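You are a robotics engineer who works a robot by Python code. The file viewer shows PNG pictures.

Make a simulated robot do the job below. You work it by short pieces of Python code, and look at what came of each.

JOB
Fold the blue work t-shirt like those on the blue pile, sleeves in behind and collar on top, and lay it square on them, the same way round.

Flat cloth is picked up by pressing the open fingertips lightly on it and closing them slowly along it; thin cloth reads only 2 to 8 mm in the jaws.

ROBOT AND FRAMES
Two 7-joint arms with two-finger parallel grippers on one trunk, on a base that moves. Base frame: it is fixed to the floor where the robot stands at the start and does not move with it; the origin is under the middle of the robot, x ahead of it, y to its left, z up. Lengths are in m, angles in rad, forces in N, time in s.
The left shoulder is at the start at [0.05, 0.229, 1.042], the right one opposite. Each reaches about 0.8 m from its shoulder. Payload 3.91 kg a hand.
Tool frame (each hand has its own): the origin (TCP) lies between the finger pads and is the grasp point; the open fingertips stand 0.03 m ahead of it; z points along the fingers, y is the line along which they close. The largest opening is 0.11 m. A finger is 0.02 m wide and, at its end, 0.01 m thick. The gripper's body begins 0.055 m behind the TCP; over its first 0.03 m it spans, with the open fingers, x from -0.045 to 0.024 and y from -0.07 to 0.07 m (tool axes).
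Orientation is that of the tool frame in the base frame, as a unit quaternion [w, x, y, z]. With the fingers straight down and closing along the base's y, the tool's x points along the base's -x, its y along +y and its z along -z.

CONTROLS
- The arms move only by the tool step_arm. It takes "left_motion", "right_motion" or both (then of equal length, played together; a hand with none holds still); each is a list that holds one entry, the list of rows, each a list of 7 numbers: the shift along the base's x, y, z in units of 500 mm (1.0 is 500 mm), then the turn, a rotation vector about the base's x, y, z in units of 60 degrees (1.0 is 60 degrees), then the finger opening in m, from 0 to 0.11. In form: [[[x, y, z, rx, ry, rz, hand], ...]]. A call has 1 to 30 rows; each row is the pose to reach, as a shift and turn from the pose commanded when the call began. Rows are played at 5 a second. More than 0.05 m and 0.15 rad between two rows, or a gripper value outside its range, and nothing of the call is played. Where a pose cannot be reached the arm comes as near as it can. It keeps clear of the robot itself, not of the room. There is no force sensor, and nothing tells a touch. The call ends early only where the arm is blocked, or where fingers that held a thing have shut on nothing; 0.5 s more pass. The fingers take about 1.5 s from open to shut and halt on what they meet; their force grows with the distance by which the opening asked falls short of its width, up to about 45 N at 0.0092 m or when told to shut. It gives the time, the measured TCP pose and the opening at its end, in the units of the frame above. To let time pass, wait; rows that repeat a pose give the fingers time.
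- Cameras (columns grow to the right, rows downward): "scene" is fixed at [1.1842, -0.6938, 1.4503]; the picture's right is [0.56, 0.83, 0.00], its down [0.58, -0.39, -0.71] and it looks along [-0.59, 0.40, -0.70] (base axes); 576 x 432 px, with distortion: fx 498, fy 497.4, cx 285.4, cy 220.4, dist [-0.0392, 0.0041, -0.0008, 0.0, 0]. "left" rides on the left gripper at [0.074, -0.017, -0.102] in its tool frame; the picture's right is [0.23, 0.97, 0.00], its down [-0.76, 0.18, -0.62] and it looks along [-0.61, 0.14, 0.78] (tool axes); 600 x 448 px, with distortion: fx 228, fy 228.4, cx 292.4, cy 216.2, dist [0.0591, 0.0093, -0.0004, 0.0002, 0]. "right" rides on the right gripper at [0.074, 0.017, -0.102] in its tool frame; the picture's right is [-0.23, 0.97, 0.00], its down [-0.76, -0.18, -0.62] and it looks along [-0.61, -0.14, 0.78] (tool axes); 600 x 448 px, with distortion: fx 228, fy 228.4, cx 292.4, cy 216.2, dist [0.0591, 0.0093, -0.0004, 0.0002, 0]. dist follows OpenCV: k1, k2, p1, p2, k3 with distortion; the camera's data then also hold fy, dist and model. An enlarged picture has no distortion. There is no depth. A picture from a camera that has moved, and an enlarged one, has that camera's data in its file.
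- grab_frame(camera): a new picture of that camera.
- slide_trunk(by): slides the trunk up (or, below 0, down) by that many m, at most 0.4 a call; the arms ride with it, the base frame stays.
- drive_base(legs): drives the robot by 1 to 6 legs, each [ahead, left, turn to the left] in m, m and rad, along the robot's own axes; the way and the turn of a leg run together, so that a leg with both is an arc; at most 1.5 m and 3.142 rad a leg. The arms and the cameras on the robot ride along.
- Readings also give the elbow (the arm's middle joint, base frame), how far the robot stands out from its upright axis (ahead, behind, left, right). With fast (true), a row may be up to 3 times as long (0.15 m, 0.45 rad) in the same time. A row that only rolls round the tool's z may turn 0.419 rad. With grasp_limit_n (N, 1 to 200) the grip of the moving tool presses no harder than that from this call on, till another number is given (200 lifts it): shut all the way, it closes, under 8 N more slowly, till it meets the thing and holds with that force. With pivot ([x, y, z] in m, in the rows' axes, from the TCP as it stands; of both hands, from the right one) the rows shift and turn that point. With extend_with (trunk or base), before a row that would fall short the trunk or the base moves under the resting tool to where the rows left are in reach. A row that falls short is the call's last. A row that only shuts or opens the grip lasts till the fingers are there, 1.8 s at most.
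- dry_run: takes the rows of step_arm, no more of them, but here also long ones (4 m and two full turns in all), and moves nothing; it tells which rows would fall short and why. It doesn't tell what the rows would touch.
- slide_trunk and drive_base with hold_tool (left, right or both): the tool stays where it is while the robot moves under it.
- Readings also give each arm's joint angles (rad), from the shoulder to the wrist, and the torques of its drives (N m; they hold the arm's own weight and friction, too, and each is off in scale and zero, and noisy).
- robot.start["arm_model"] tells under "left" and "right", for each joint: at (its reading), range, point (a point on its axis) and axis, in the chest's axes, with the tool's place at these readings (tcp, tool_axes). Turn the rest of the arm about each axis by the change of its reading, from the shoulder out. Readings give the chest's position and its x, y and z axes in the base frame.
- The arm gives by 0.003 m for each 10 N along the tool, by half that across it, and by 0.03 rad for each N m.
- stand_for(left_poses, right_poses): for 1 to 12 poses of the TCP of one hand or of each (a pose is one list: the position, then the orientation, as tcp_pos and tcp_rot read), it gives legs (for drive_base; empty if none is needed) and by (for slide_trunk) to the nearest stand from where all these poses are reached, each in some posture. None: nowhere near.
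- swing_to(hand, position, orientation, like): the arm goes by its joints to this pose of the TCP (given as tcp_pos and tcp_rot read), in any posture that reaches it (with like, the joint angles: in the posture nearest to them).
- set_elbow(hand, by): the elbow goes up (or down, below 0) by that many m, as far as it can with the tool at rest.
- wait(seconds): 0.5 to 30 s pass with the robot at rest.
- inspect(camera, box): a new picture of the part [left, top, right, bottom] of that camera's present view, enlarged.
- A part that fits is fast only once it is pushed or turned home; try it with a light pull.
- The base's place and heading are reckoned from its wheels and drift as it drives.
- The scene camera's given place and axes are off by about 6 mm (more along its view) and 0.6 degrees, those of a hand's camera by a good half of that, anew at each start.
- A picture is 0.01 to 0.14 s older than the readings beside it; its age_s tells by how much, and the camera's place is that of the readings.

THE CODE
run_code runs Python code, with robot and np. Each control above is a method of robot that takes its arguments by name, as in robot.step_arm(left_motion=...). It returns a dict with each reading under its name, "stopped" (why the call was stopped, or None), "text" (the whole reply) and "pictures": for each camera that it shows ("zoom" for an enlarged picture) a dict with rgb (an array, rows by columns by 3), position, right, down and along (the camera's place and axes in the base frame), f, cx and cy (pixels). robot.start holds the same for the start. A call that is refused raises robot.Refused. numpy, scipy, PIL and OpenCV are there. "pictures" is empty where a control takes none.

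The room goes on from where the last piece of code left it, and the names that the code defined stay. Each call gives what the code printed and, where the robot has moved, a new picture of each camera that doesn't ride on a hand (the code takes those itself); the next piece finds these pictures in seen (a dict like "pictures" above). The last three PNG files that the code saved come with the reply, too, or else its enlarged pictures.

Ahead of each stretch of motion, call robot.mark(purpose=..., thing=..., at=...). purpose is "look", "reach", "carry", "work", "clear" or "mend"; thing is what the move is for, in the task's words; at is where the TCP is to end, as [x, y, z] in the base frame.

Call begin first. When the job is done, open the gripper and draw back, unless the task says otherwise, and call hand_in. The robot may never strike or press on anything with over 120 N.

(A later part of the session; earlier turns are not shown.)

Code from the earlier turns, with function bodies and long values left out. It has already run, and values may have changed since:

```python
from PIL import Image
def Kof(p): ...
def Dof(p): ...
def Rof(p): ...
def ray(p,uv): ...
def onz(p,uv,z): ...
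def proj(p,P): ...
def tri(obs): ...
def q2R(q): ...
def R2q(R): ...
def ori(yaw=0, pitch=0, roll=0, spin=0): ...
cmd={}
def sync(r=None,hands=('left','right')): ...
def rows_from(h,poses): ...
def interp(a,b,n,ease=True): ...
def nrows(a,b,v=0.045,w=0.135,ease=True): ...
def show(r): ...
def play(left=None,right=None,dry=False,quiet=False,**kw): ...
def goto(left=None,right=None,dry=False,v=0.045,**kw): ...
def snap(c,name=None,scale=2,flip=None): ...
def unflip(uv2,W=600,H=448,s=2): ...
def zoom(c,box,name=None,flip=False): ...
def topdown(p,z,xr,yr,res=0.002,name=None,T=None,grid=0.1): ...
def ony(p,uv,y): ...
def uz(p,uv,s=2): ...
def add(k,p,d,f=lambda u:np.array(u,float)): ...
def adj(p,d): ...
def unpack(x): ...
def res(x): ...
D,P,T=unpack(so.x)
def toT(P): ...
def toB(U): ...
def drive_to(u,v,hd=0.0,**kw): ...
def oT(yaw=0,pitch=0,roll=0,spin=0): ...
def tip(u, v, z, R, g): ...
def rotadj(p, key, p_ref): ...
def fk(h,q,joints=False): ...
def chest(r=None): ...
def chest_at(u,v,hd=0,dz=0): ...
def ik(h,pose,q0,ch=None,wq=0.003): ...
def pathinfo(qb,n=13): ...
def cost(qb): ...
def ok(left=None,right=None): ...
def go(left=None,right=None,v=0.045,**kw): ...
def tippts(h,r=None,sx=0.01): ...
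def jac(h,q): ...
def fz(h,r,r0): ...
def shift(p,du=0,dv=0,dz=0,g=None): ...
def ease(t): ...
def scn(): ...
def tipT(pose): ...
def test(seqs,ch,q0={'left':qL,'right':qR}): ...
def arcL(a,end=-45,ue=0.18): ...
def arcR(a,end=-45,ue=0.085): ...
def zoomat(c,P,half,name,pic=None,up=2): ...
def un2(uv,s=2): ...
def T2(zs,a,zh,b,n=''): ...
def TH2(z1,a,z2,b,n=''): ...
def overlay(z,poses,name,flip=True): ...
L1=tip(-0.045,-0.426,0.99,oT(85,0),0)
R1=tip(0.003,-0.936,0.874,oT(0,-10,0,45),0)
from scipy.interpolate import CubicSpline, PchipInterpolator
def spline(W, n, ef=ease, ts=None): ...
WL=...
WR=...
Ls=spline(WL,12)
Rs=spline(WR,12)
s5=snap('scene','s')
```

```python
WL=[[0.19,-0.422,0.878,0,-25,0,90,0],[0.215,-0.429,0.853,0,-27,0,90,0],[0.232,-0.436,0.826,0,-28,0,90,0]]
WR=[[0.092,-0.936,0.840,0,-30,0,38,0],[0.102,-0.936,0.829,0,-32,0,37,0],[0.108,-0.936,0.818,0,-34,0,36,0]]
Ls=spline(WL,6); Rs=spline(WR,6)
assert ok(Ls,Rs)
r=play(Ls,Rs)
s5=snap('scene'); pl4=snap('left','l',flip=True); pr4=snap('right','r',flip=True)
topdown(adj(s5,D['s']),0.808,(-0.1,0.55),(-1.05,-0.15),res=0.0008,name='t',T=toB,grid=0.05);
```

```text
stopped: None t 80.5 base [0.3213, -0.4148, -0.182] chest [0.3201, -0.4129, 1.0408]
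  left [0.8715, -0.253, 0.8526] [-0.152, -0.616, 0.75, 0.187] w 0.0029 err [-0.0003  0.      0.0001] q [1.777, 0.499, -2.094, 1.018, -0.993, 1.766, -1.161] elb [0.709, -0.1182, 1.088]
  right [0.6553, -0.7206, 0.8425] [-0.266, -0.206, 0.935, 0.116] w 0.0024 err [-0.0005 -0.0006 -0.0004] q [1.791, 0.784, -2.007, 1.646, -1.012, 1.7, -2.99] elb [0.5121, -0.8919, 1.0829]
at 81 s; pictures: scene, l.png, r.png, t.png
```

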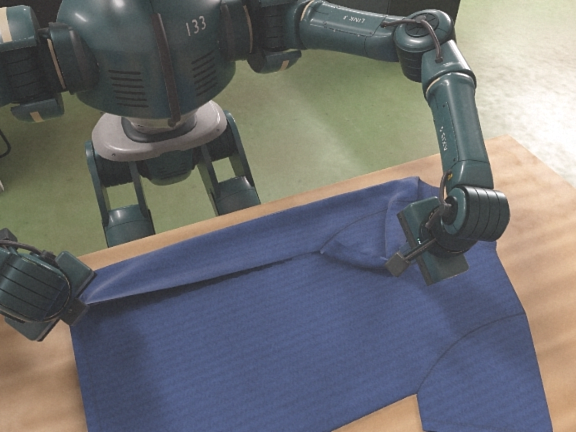

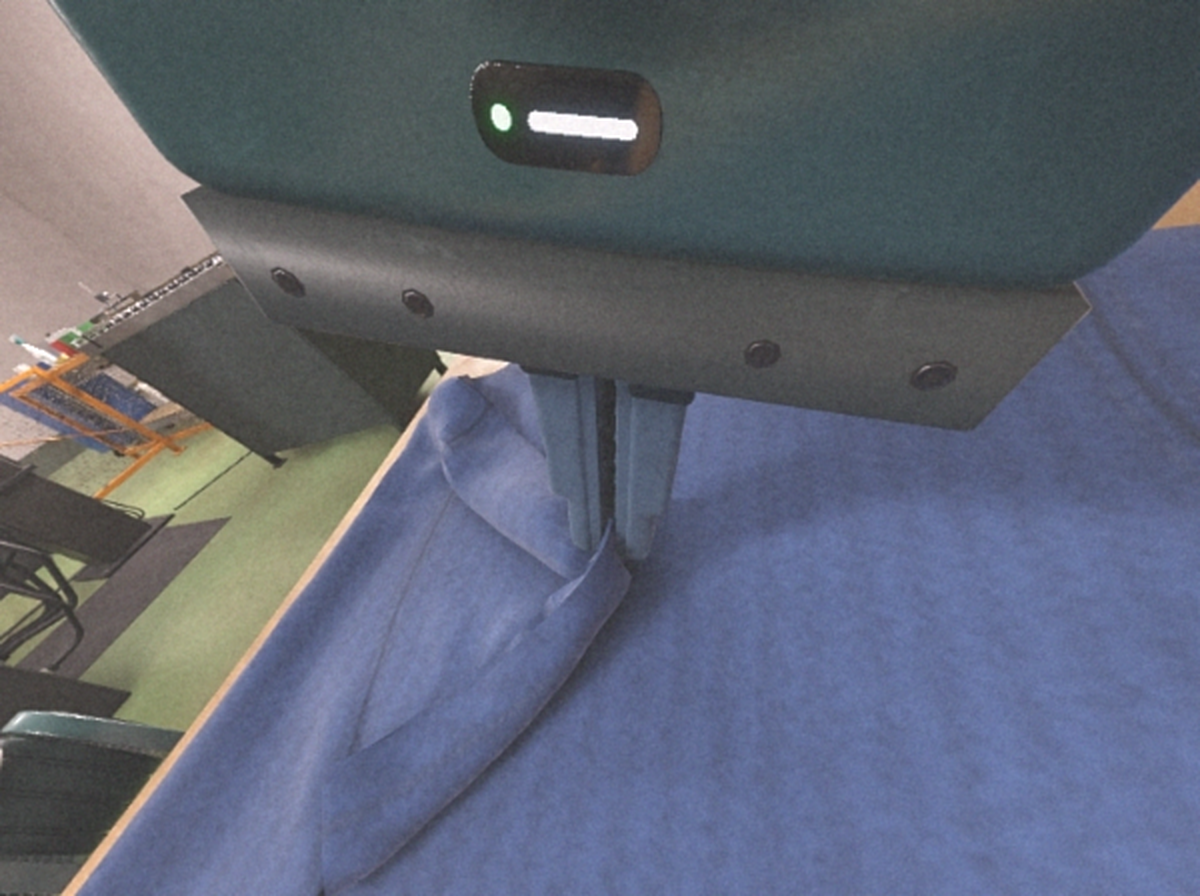

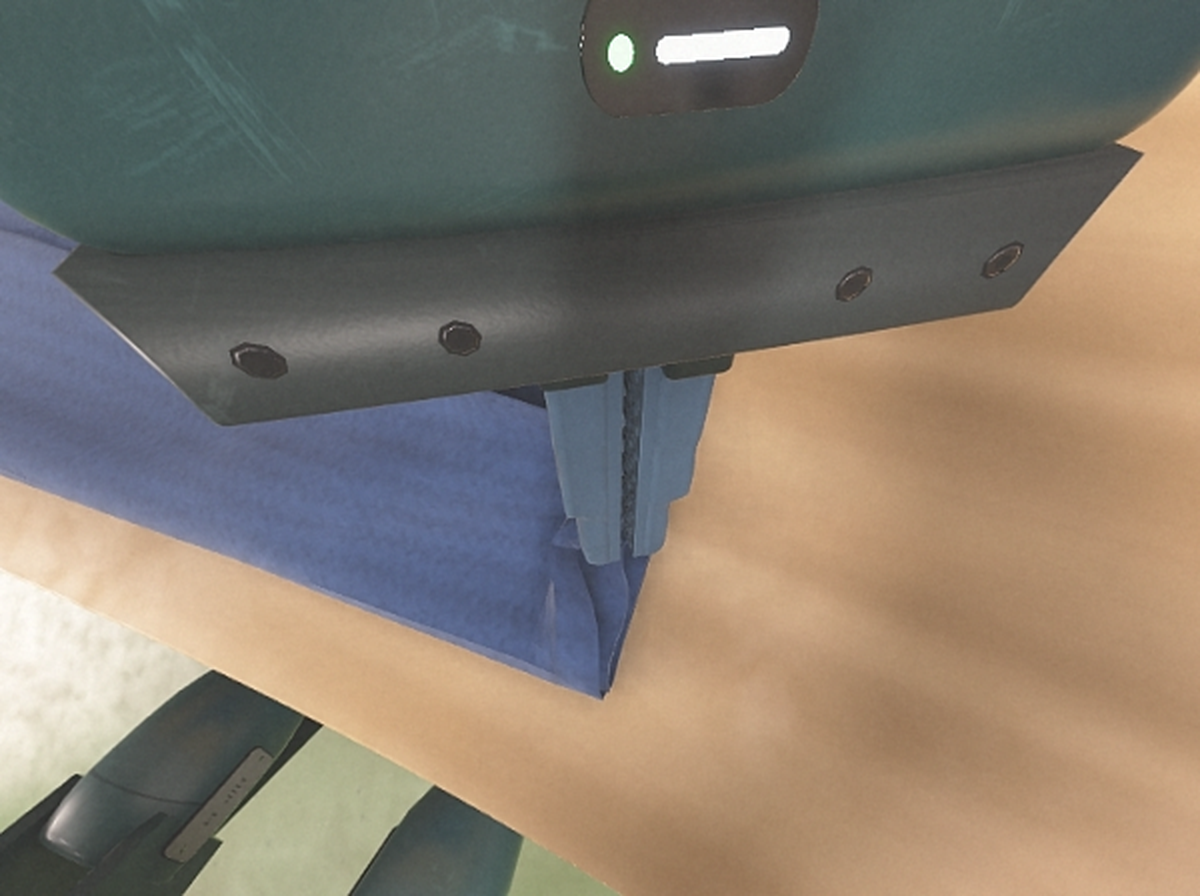

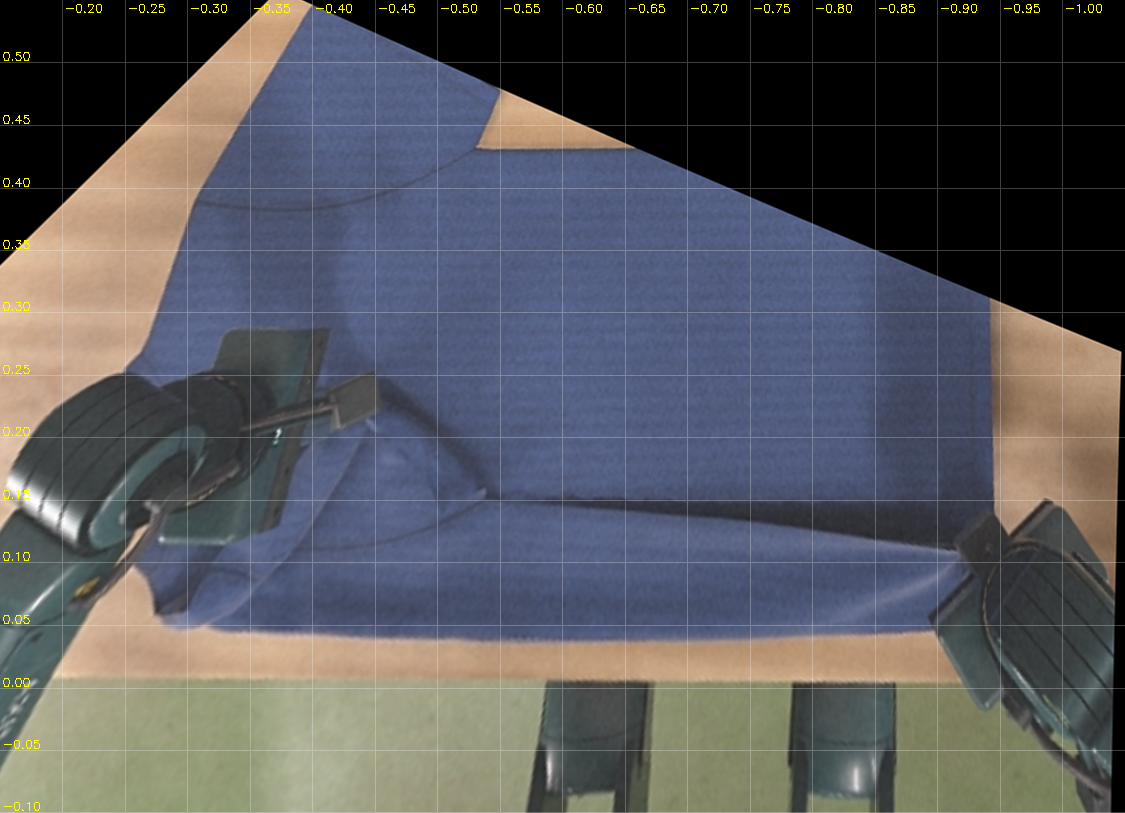

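```python
L1=tip(0.236,-0.436,0.830,oT(0,-28,0,90),0.028); R1=tip(0.111,-0.937,0.822,oT(0,-34,0,36),0.024)
L2=tip(0.255,-0.43,0.87,oT(0,-22,0,88),0.036); R2=tip(0.135,-0.937,0.865,oT(0,-26,0,32),0.036)
L3=tip(0.30,-0.38,0.92,oT(0,0,0,78),0.036); R3=tip(0.24,-0.88,0.92,oT(0,0,0,-30),0.036)
Ls=interp(cmd['left'],L1,3,False)+interp(L1,L2,2,False)+interp(L2,L3,11); Rs=interp(cmd['right'],R1,3,False)+interp(R1,R2,2,False)+interp(R2,R3,11)
robot.mark(purpose='clear',thing='near flap of the blue t-shirt',at=[float(x) for x in L3[0]])
assert ok(Ls,Rs)
r=play(Ls,Rs)
s5=snap('scene','s'); pl4=snap('left'); pr4=snap('right')
topdown(adj(s5,D['s']),0.808,(-0.1,0.55),(-1.05,-0.15),res=0.0008,name='t',T=toB,grid=0.05);
qL=np.array(r['left_joint angles']); qR=np.array(r['right_joint angles'])
for (ub,vb,hd) in [(-0.125,-0.66,-10),(-0.14,-0.65,-14)]:
    print(ub,hd)
    test({'left':[('far0',tip(0.533,-0.408,0.80,oT(68,0),0)),('far1',tip(0.31,-0.41,0.96,oT(90,0),0)),('far1b',tip(0.24,-0.41,0.95,oT(98,0),0))],
      'right':[('far0',tip(0.405,-0.925,0.80,oT(-120,0),0)),('far1',tip(0.31,-0.925,0.86,oT(-90,0),0))]},chest_at(ub,vb,hd,0),{'left':qL,'right':qR+np.array([0,0,0,0,0,0,1.2])})
```

```text
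stopped: None t 84.8 base [0.3213, -0.4148, -0.182] chest [0.32, -0.4132, 1.0422]
  left [0.9347, -0.2084, 0.9503] [-0.001, -0.551, 0.834, -0.001] w 0.0355 err [-0.0009  0.0002  0.0003] q [1.997, 0.695, -2.016, 1.159, -1.208, 1.557, -1.396] elb [0.673, -0.059, 1.137]
  right [0.7793, -0.688, 0.9501] [0.0, 0.354, 0.935, 0.002] w 0.0355 err [-0.0004 -0.0006  0.0001] q [2.093, 0.602, -2.028, 1.543, -1.138, 1.45, -1.791] elb [0.5259, -0.849, 1.167]
-0.125 -10
   left far0 err 0.0000 [ 1.72  0.63 -2.04  0.87 -1.23  1.37 -1.6 ] margin 0.53 j3
   left far1 err 0.0001 [ 2.24  1.19 -1.9   1.96 -1.24  1.75 -0.64] margin 0.25 j6
   left far1b err 0.0000 [ 2.3   1.34 -1.88  2.22 -1.19  1.79 -0.36] margin 0.22 j6
   right far0 err 0.0000 [ 1.82  0.42 -2.09  1.23 -1.2   1.27 -0.53] margin 0.47 j3
   right far1 err 0.0000 [ 2.01  0.68 -2.05  1.72 -1.25  1.34 -0.82] margin 0.52 j3
-0.14 -14
   left far0 err 0.0000 [ 1.73  0.69 -2.05  0.87 -1.23  1.37 -1.6 ] margin 0.52 j3
   left far1 err 0.0001 [ 2.23  1.25 -1.88  1.96 -1.26  1.79 -0.62] margin 0.22 j6
   left far1b err 0.0000 [ 2.29  1.39 -1.86  2.22 -1.21  1.83 -0.33] margin 0.18 j6
   right far0 err 0.0001 [ 1.76  0.27 -2.06  1.01 -1.17  1.31 -0.65] margin 0.51 j3
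   right far1 err 0.0000 [ 1.96  0.56 -2.01  1.57 -1.23  1.36 -0.91] margin 0.55 j3
at 85 s; pictures: scene, s.png, t.png
```

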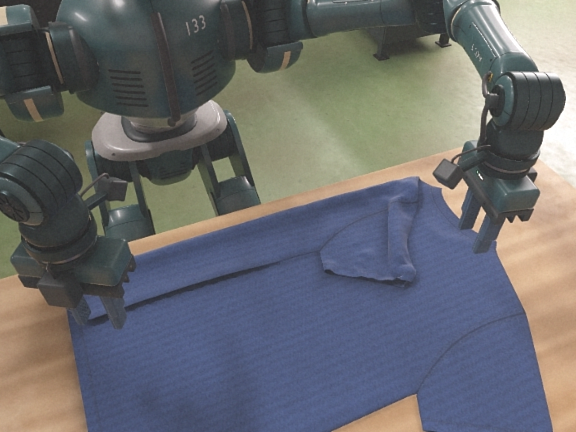

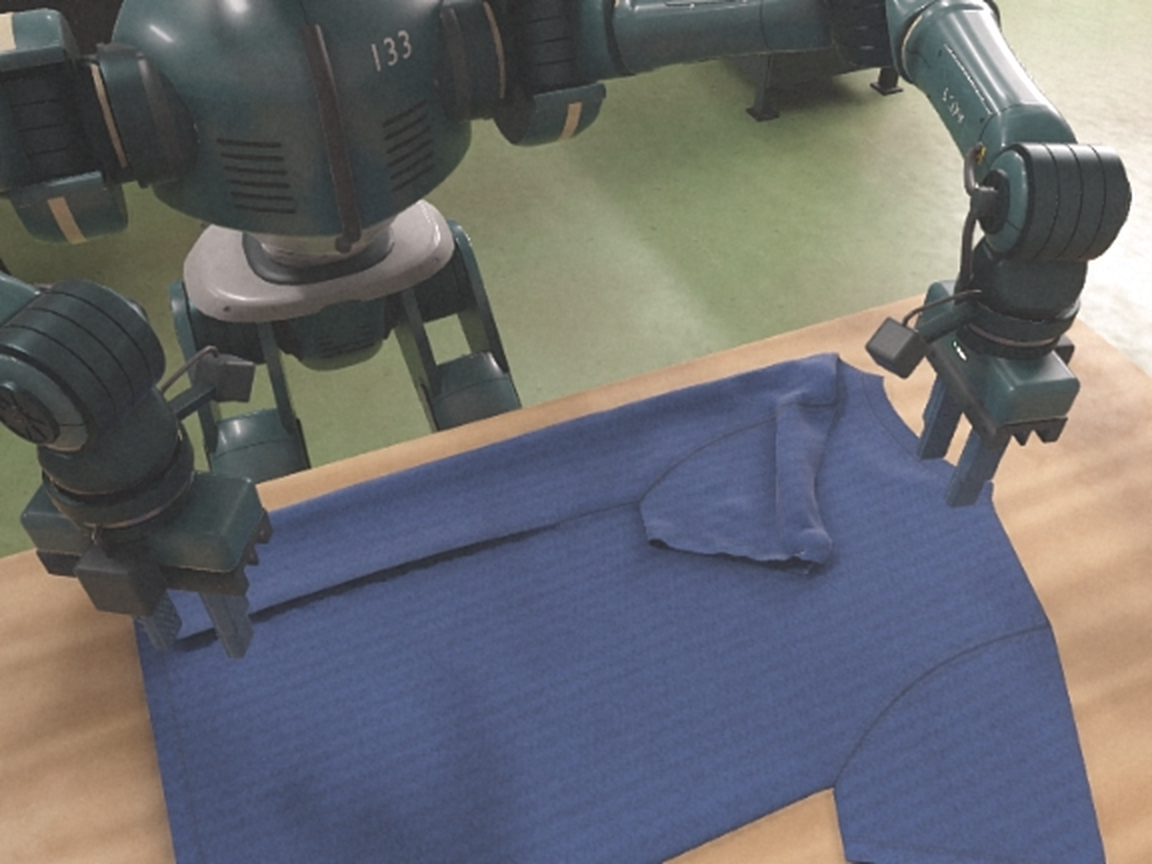

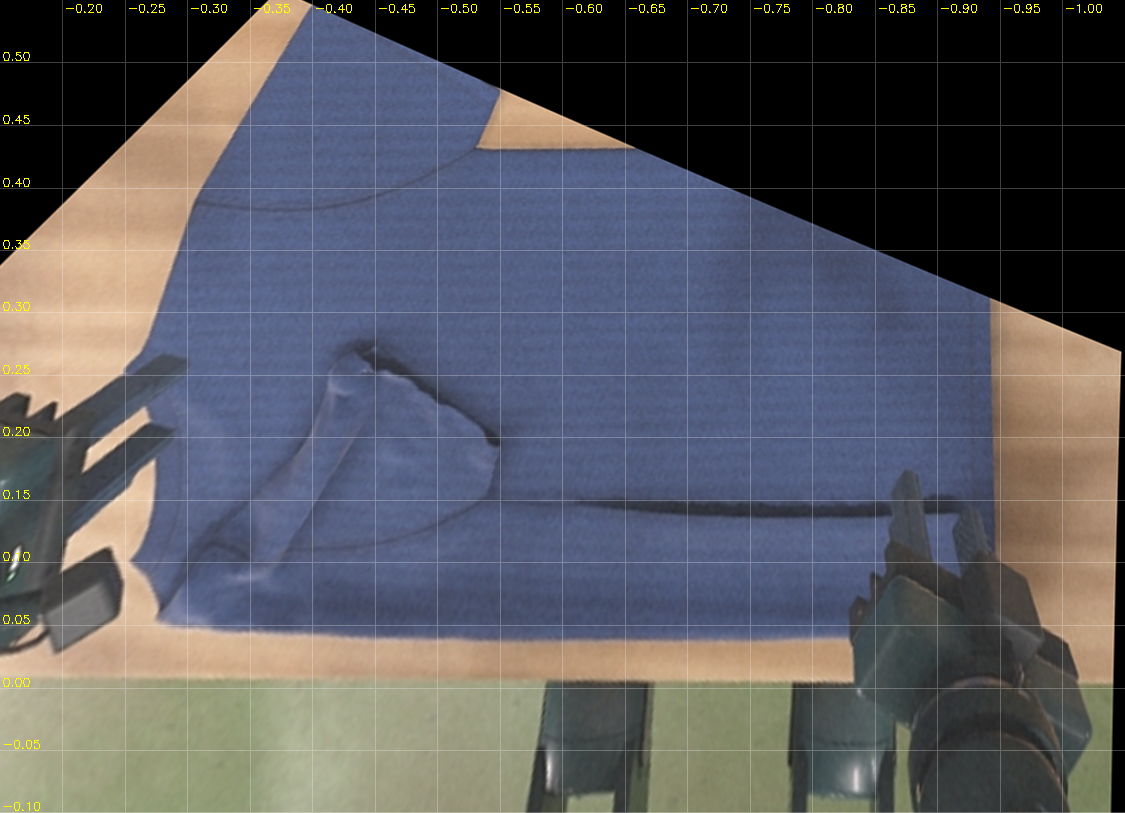

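```python
robot.mark(purpose='reach',thing='far sleeve tip and hem corner of the blue t-shirt',at=[float(x) for x in tip(0.533,-0.408,0.80,oT(68,0),0)[0]])
r=drive_to(-0.135,-0.66,-11)
print(tipT(cmd['left']),tipT(cmd['right']))
L=tip(0.530,-0.408,0.86,oT(68,0),0.036); Rr=tip(0.400,-0.918,0.86,oT(-125,0),0.036)
r=go(L,Rr)
pl4=snap('left'); pr4=snap('right')
topdown(pl4,0.802,(0.35,0.7),(-0.6,-0.25),res=0.0005,name='a',T=toB,grid=0.05)
topdown(pr4,0.801,(0.25,0.55),(-1.05,-0.75),res=0.0004,name='b',T=toB,grid=0.05);
```

```text
stopped: stopped in leg 1: the robot was blocked; the commanded pose is now the measured one t 88.0 base [0.4383, -0.397, -0.368] chest [0.4384, -0.4001, 1.0422]
  left [1.0807, -0.3095, 0.9489] [-0.002, -0.474, 0.881, -0.001] w 0.0355 err [0. 0. 0.] q [1.993, 0.691, -2.016, 1.157, -1.208, 1.553, -1.396] elb [0.8501, -0.1159, 1.137]
  right [0.8415, -0.7525, 0.9489] [0.0, 0.435, 0.9, 0.002] w 0.0355 err [0. 0. 0.] q [2.091, 0.602, -2.028, 1.543, -1.14, 1.449, -1.792] elb [0.5638, -0.8659, 1.1661]
base in T [-0.151 -0.661  0.   ] -9.9
[ 0.46187213 -0.45097251  0.9189003 ] [ 0.31326639 -0.93172941  0.91890024]
stopped: None t 91.4 base [0.4406, -0.3962, -0.364] chest [0.4391, -0.3999, 1.0429]
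  left [1.1565, -0.2811, 0.8905] [0.001, -0.476, 0.88, 0.0] w 0.0355 err [ 0.0007 -0.0004  0.0005] q [1.761, 0.513, -1.998, 0.604, -1.204, 1.522, -1.733] elb [0.875, -0.1769, 1.088]
  right [0.9291, -0.7561, 0.8902] [-0.001, 0.928, 0.371, 0.0] w 0.0355 err [-0.0002 -0.0003  0.0002] q [1.936, 0.316, -2.169, 1.093, -1.026, 1.337, -0.525] elb [0.6392, -0.8092, 1.1391]
at 91 s; pictures: scene, a.png, b.png
```

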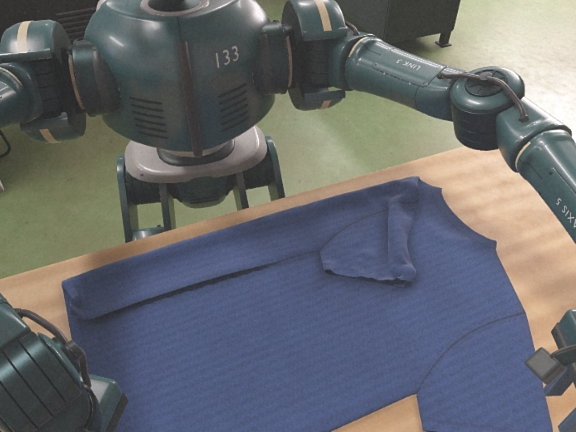

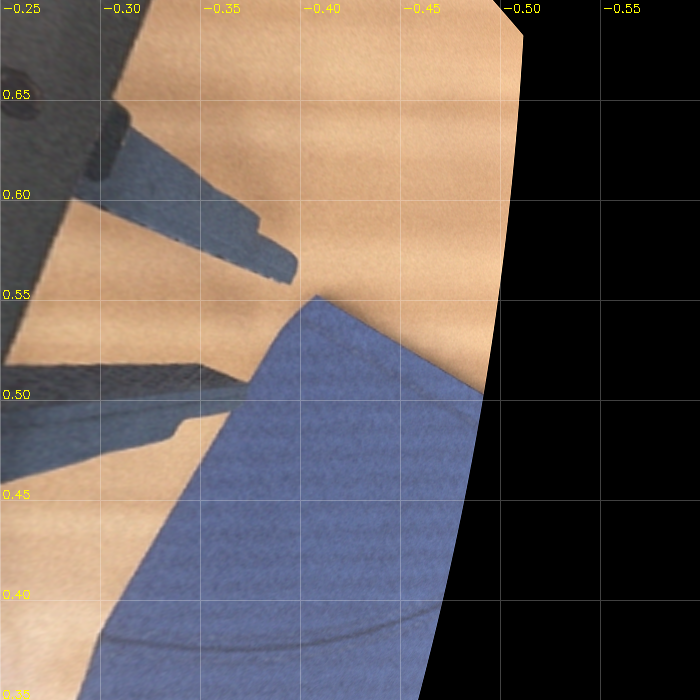

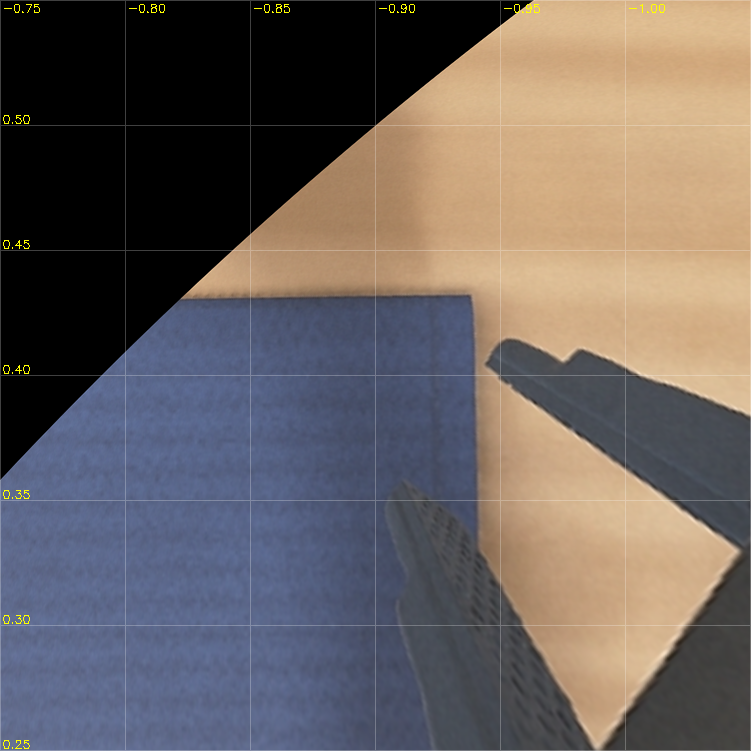

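```python
RLg=oT(60,0); RRg=oT(-130,0)
L=tip(0.521,-0.400,0.803,RLg,0.036); Rr=tip(0.402,-0.912,0.804,RRg,0.036)
r=go(L,Rr,v=0.018); r0=r
r=play([shift(cmd['left'],dz=-0.006)],[shift(cmd['right'],dz=-0.006)])
print([round(fz(h,r,r0),1) for h in('left','right')])
zb3=zoomat('left',[0.521,-0.400,0.81],120,'a'); zd3=zoomat('right',[0.402,-0.912,0.81],120,'b')
```

```text
stopped: None t 92.8 base [0.4406, -0.3962, -0.364] chest [0.4392, -0.3999, 1.0426]
  left [1.1495, -0.2717, 0.8329] [0.0, -0.413, 0.911, 0.001] w 0.0355 err [ 0.001  -0.0006 -0.0001] q [1.682, 0.578, -1.995, 0.712, -1.23, 1.412, -1.834] elb [0.875, -0.1581, 1.064]
  right [0.9322, -0.7503, 0.834] [-0.001, 0.943, 0.332, 0.001] w 0.0355 err [-0.0002 -0.     -0.    ] q [1.831, 0.302, -2.171, 1.087, -1.084, 1.25, -0.417] elb [0.6501, -0.8081, 1.109]
stopped: None t 93.3 base [0.4406, -0.3962, -0.364] chest [0.4388, -0.3997, 1.0427]
  left [1.1494, -0.2717, 0.8288] [0.0, -0.413, 0.911, 0.0] w 0.0355 err [ 0.0009 -0.0006  0.0018] q [1.674, 0.576, -1.995, 0.71, -1.232, 1.403, -1.834] elb [0.875, -0.1579, 1.0619]
  right [0.9323, -0.7505, 0.8304] [-0.001, 0.943, 0.332, 0.002] w 0.0355 err [-0.0001 -0.0002  0.0024] q [1.824, 0.3, -2.173, 1.087, -1.087, 1.243, -0.415] elb [0.65, -0.8081, 1.1069]
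[np.float64(2.5), np.float64(2.9)]
at 93 s; pictures: scene, a.png, b.png
```

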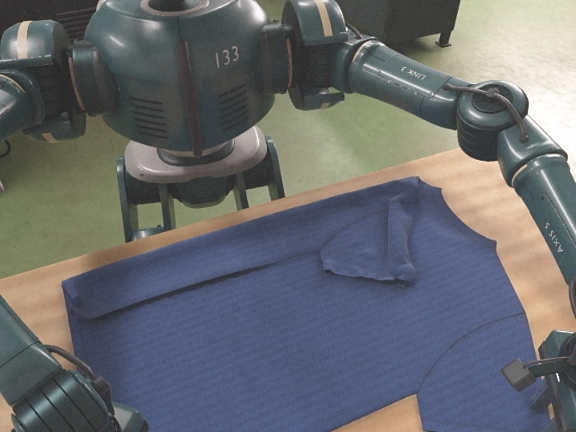

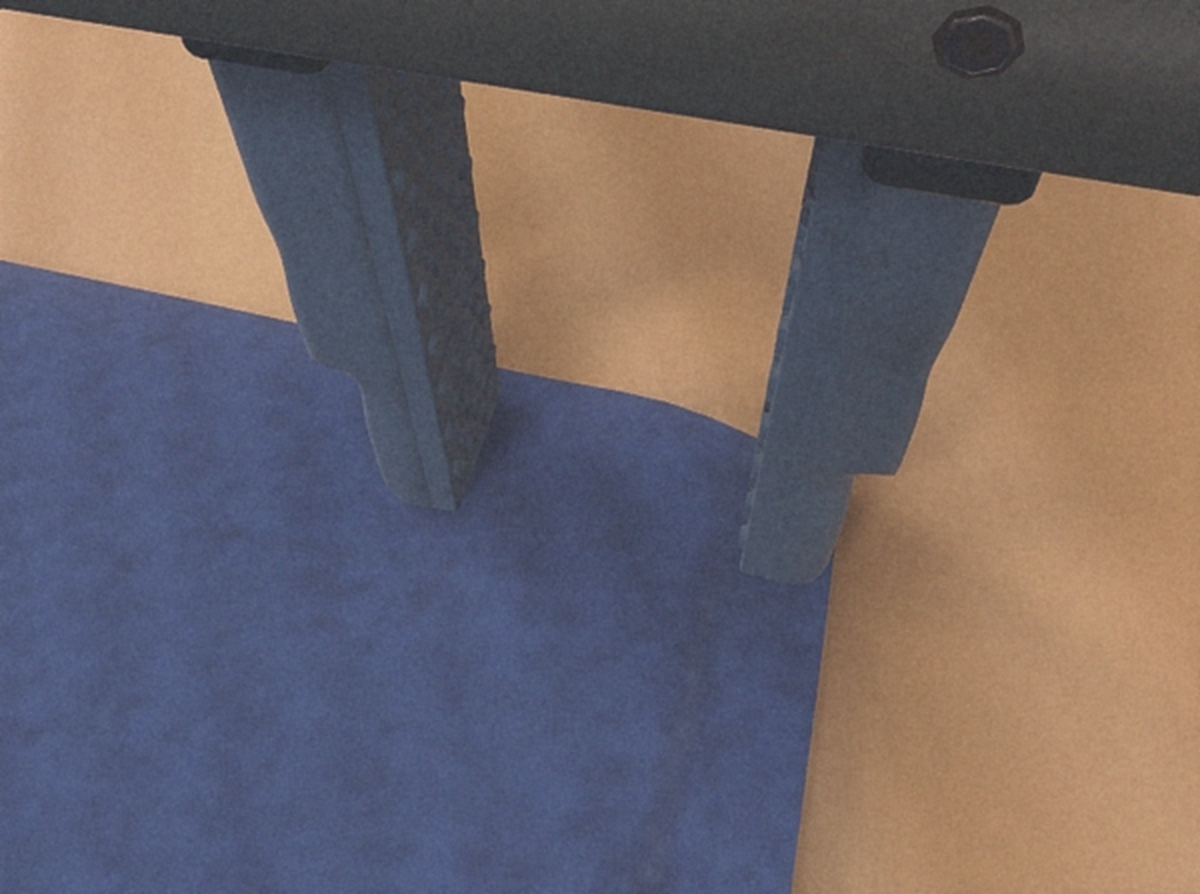

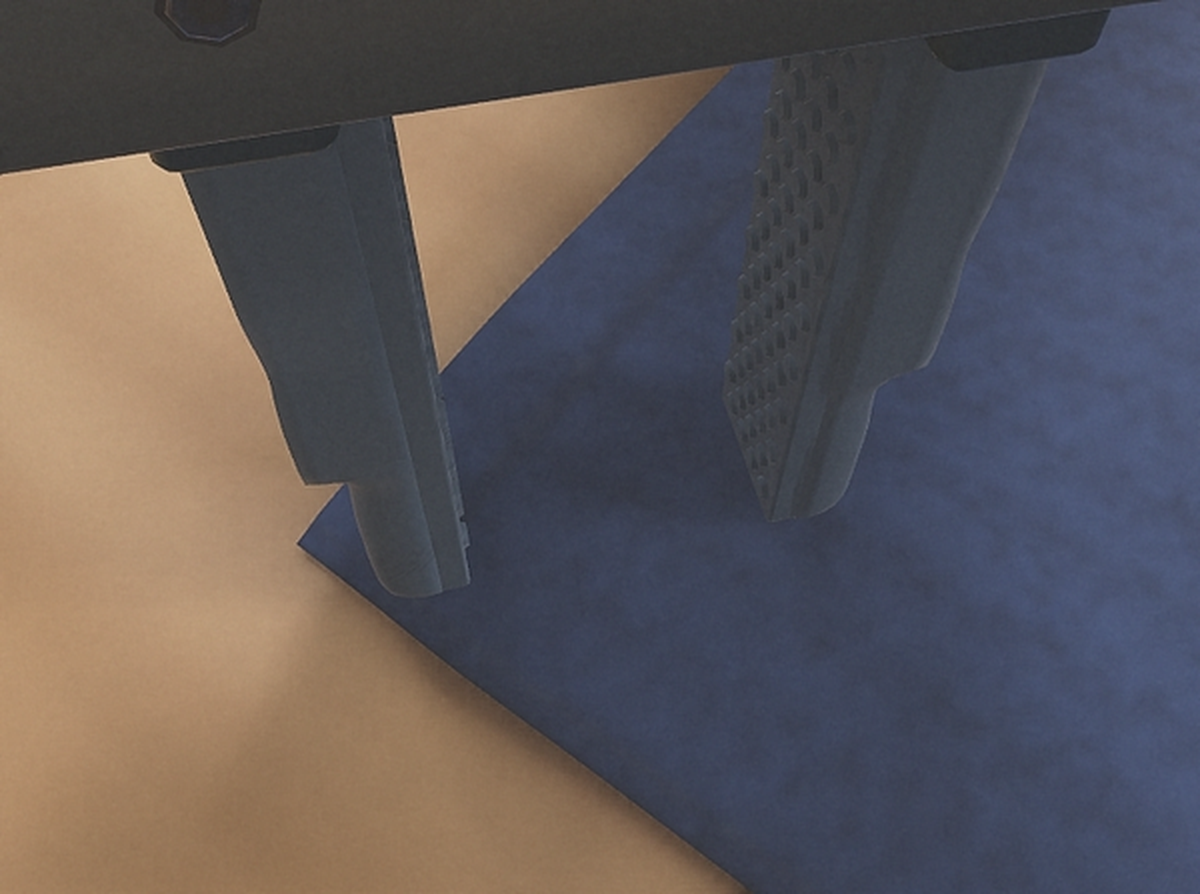

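```python
n=8; s=0.0155
Ls=[shift(cmd['left'],du=-0.866*s*i/n,dv=0.5*s*i/n,dz=-0.0012*min(1,i/2),g=0.036*(1-i/n)) for i in range(1,n+1)]
Rs=[shift(cmd['right'],du=-0.766*s*i/n,dv=0.643*s*i/n,dz=-0.001*min(1,i/2),g=0.036*(1-i/n)) for i in range(1,n+1)]
r=play(Ls,Rs)
print(tipT(cmd['left']),tipT(cmd['right']))
zb3=zoomat('left',[0.508,-0.392,0.81],120,'a'); zd3=zoomat('right',[0.39,-0.902,0.81],120,'b')
```

```text
stopped: None t 95.3 base [0.4406, -0.3962, -0.364] chest [0.4386, -0.3998, 1.0425]
  left [1.1382, -0.2624, 0.8288] [0.003, -0.414, 0.91, -0.001] w 0.006 err [ 0.0013 -0.0015  0.003 ] q [1.703, 0.649, -2.005, 0.843, -1.257, 1.379, -1.778] elb [0.8698, -0.1349, 1.0678]
  right [0.9235, -0.7391, 0.83] [0.001, 0.944, 0.33, 0.003] w 0.0017 err [ 0.0008 -0.0009  0.003 ] q [1.845, 0.314, -2.176, 1.166, -1.101, 1.22, -0.356] elb [0.646, -0.811, 1.113]
[ 0.507577 -0.39225   0.7958  ] [ 0.390127  -0.9020335  0.797    ]
at 96 s; pictures: scene, a.png, b.png
```

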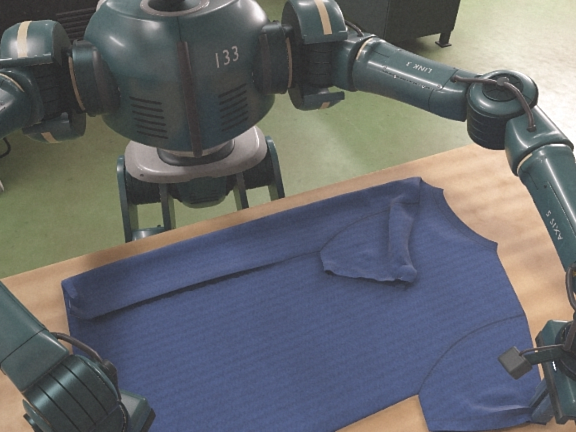

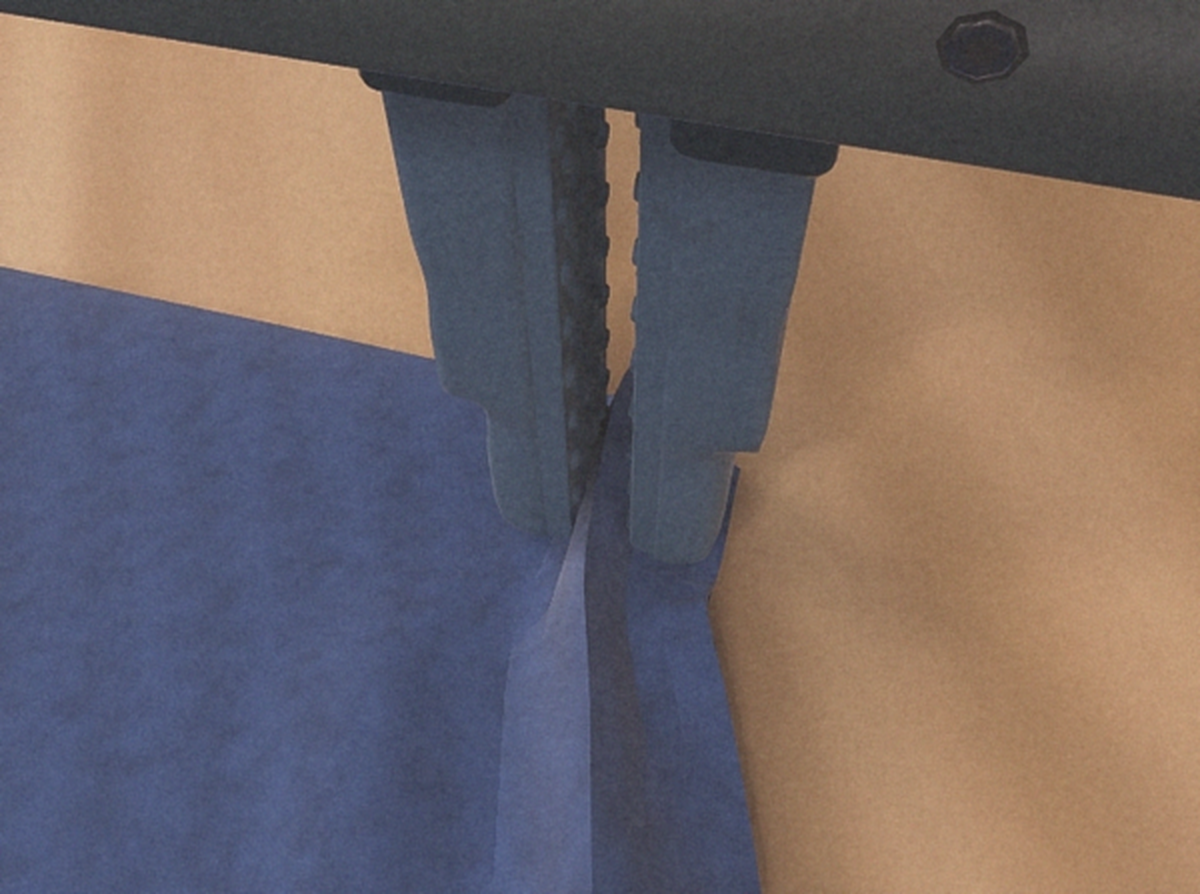

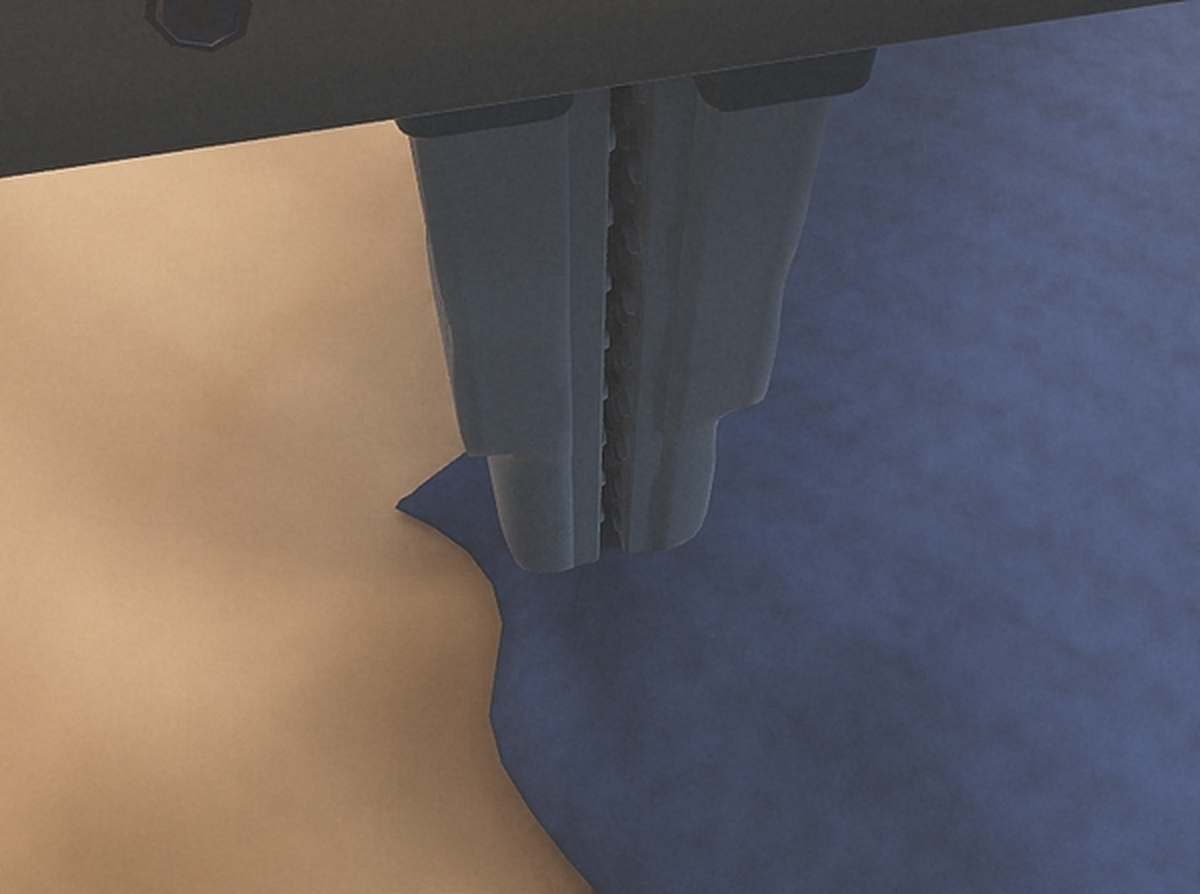

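```python
r=robot.grab_frame(camera='right'); print(r['text']); pr4=r['pictures']['right']
Image.fromarray(np.clip(pr4['rgb']*1.4,0,255).astype('u1')).rotate(180).resize((1200,896),Image.LANCZOS).save('r.png')
topdown(pr4,0.801,(0.25,0.55),(-1.05,-0.75),res=0.0004,name='b',T=toB,grid=0.05)
zd3=zoomat('right',[0.39,-0.902,0.803],50,'a'); im=np.array(Image.open('a.png')); Image.fromarray(np.clip(im*2.2,0,255).astype('u1')).save('a.png')
```

```text
taken
at 96 s; pictures: r.png, b.png, a.png
```

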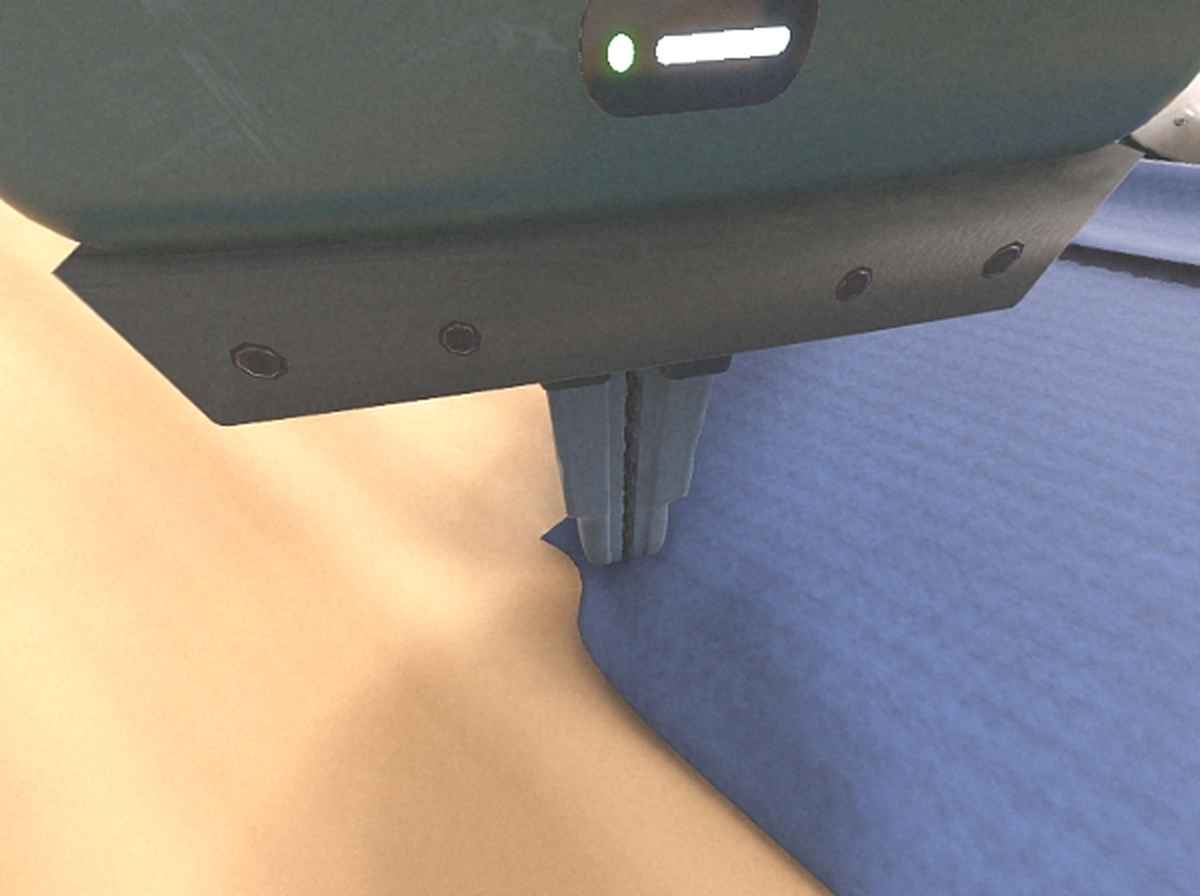

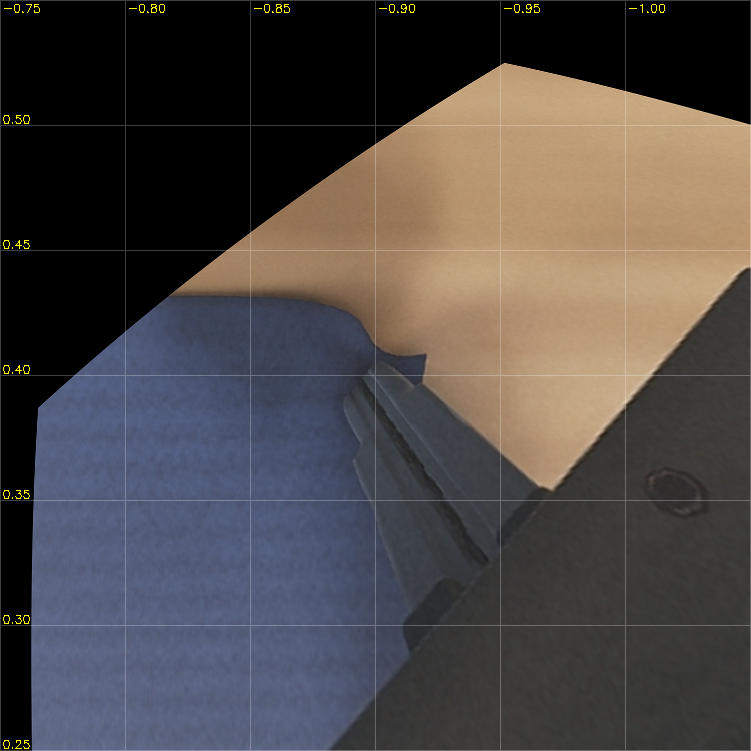

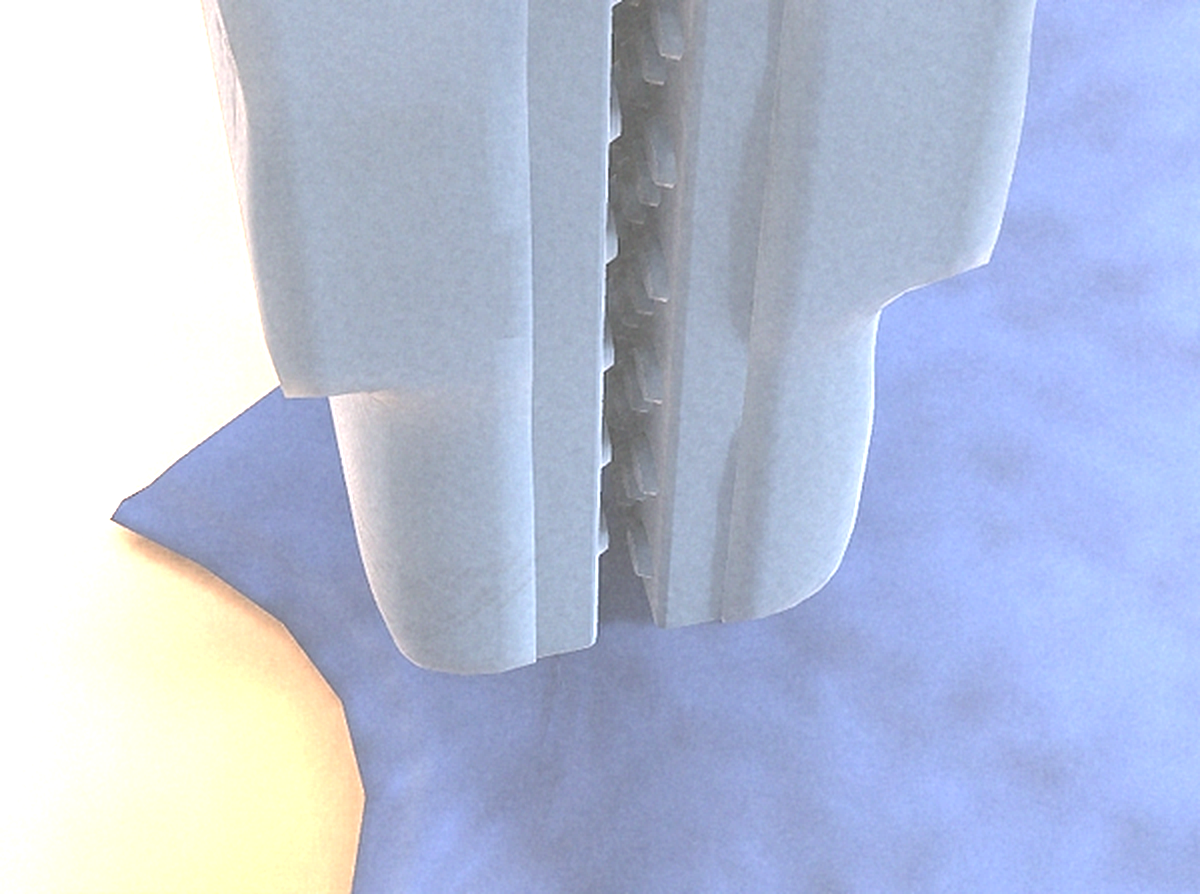

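```python
robot.mark(purpose='mend',thing='far hem corner of the blue t-shirt: grip anew',at=[float(x) for x in tip(0.402,-0.924,0.80,oT(-90,0),0)[0]])
R1=tip(0.402,-0.912,0.799,RRg,0.036); R2=tip(0.402,-0.914,0.815,oT(-122,0),0.04); R3=tip(0.402,-0.923,0.812,oT(-90,0),0.04)
Rs=interp(cmd['right'],R1,4,False)+interp(R1,R2,2,False)+interp(R2,R3,5,False)
assert ok(None,Rs)
r=play(None,Rs); r0=r
pr4=snap('right'); topdown(pr4,0.801,(0.25,0.55),(-1.05,-0.75),res=0.0004,name='b',T=toB,grid=0.05);
```

```text
stopped: None t 98.3 base [0.4406, -0.3962, -0.364] chest [0.4388, -0.4, 1.0425]
  left [1.1383, -0.2623, 0.8288] [0.003, -0.414, 0.91, 0.0] w 0.006 err [ 0.0014 -0.0014  0.003 ] q [1.703, 0.649, -2.005, 0.843, -1.255, 1.381, -1.78] elb [0.8698, -0.1349, 1.0678]
  right [0.93, -0.7612, 0.842] [0.001, 0.773, 0.635, 0.001] w 0.0403 err [-0.0003 -0.0002 -0.    ] q [1.803, 0.346, -2.079, 1.089, -1.168, 1.309, -1.11] elb [0.643, -0.8189, 1.102]
at 98 s; pictures: scene, b.png
```

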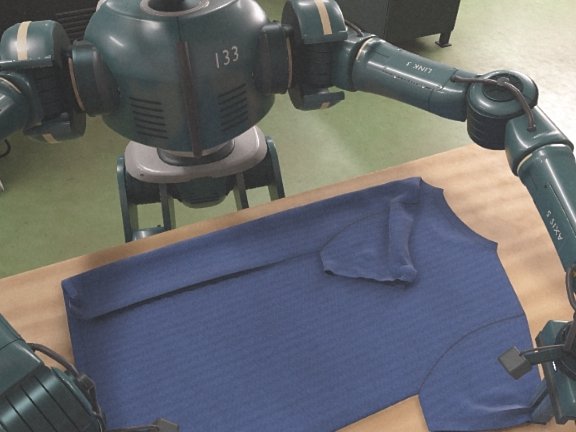

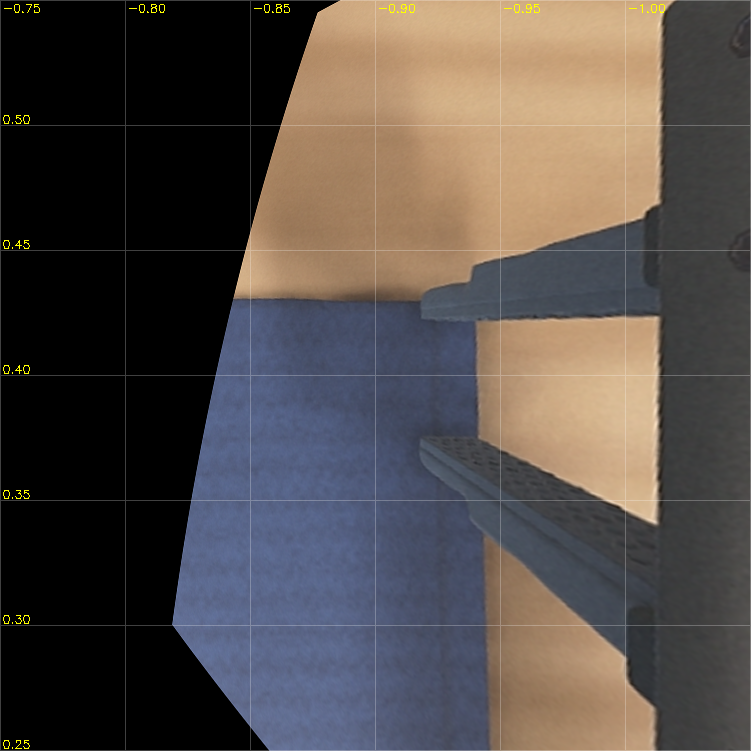

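```python
R1=tip(0.401,-0.925,0.797,oT(-90,0),0.04); n=8; s=0.0175
Rs=interp(cmd['right'],R1,3)+[shift(R1,du=-s*i/n,g=0.04*(1-i/n)) for i in range(1,n+1)]
r=play(None,Rs); print(fz('right',r,r0))
zd3=zoomat('right',[0.385,-0.925,0.81],120,'b')
```

```text
stopped: None t 100.9 base [0.4406, -0.3962, -0.364] chest [0.4386, -0.3998, 1.0425]
  left [1.1377, -0.2621, 0.8288] [0.003, -0.414, 0.91, 0.0] w 0.006 err [ 0.0008 -0.0012  0.003 ] q [1.705, 0.653, -2.005, 0.848, -1.257, 1.379, -1.777] elb [0.8701, -0.1351, 1.069]
  right [0.9124, -0.7598, 0.8301] [-0.001, 0.774, 0.633, 0.003] w 0.0058 err [ 0.0006 -0.0004  0.0031] q [1.808, 0.401, -2.089, 1.201, -1.196, 1.267, -1.056] elb [0.6319, -0.8331, 1.102]
5.71308869328869
at 101 s; pictures: scene, b.png
```

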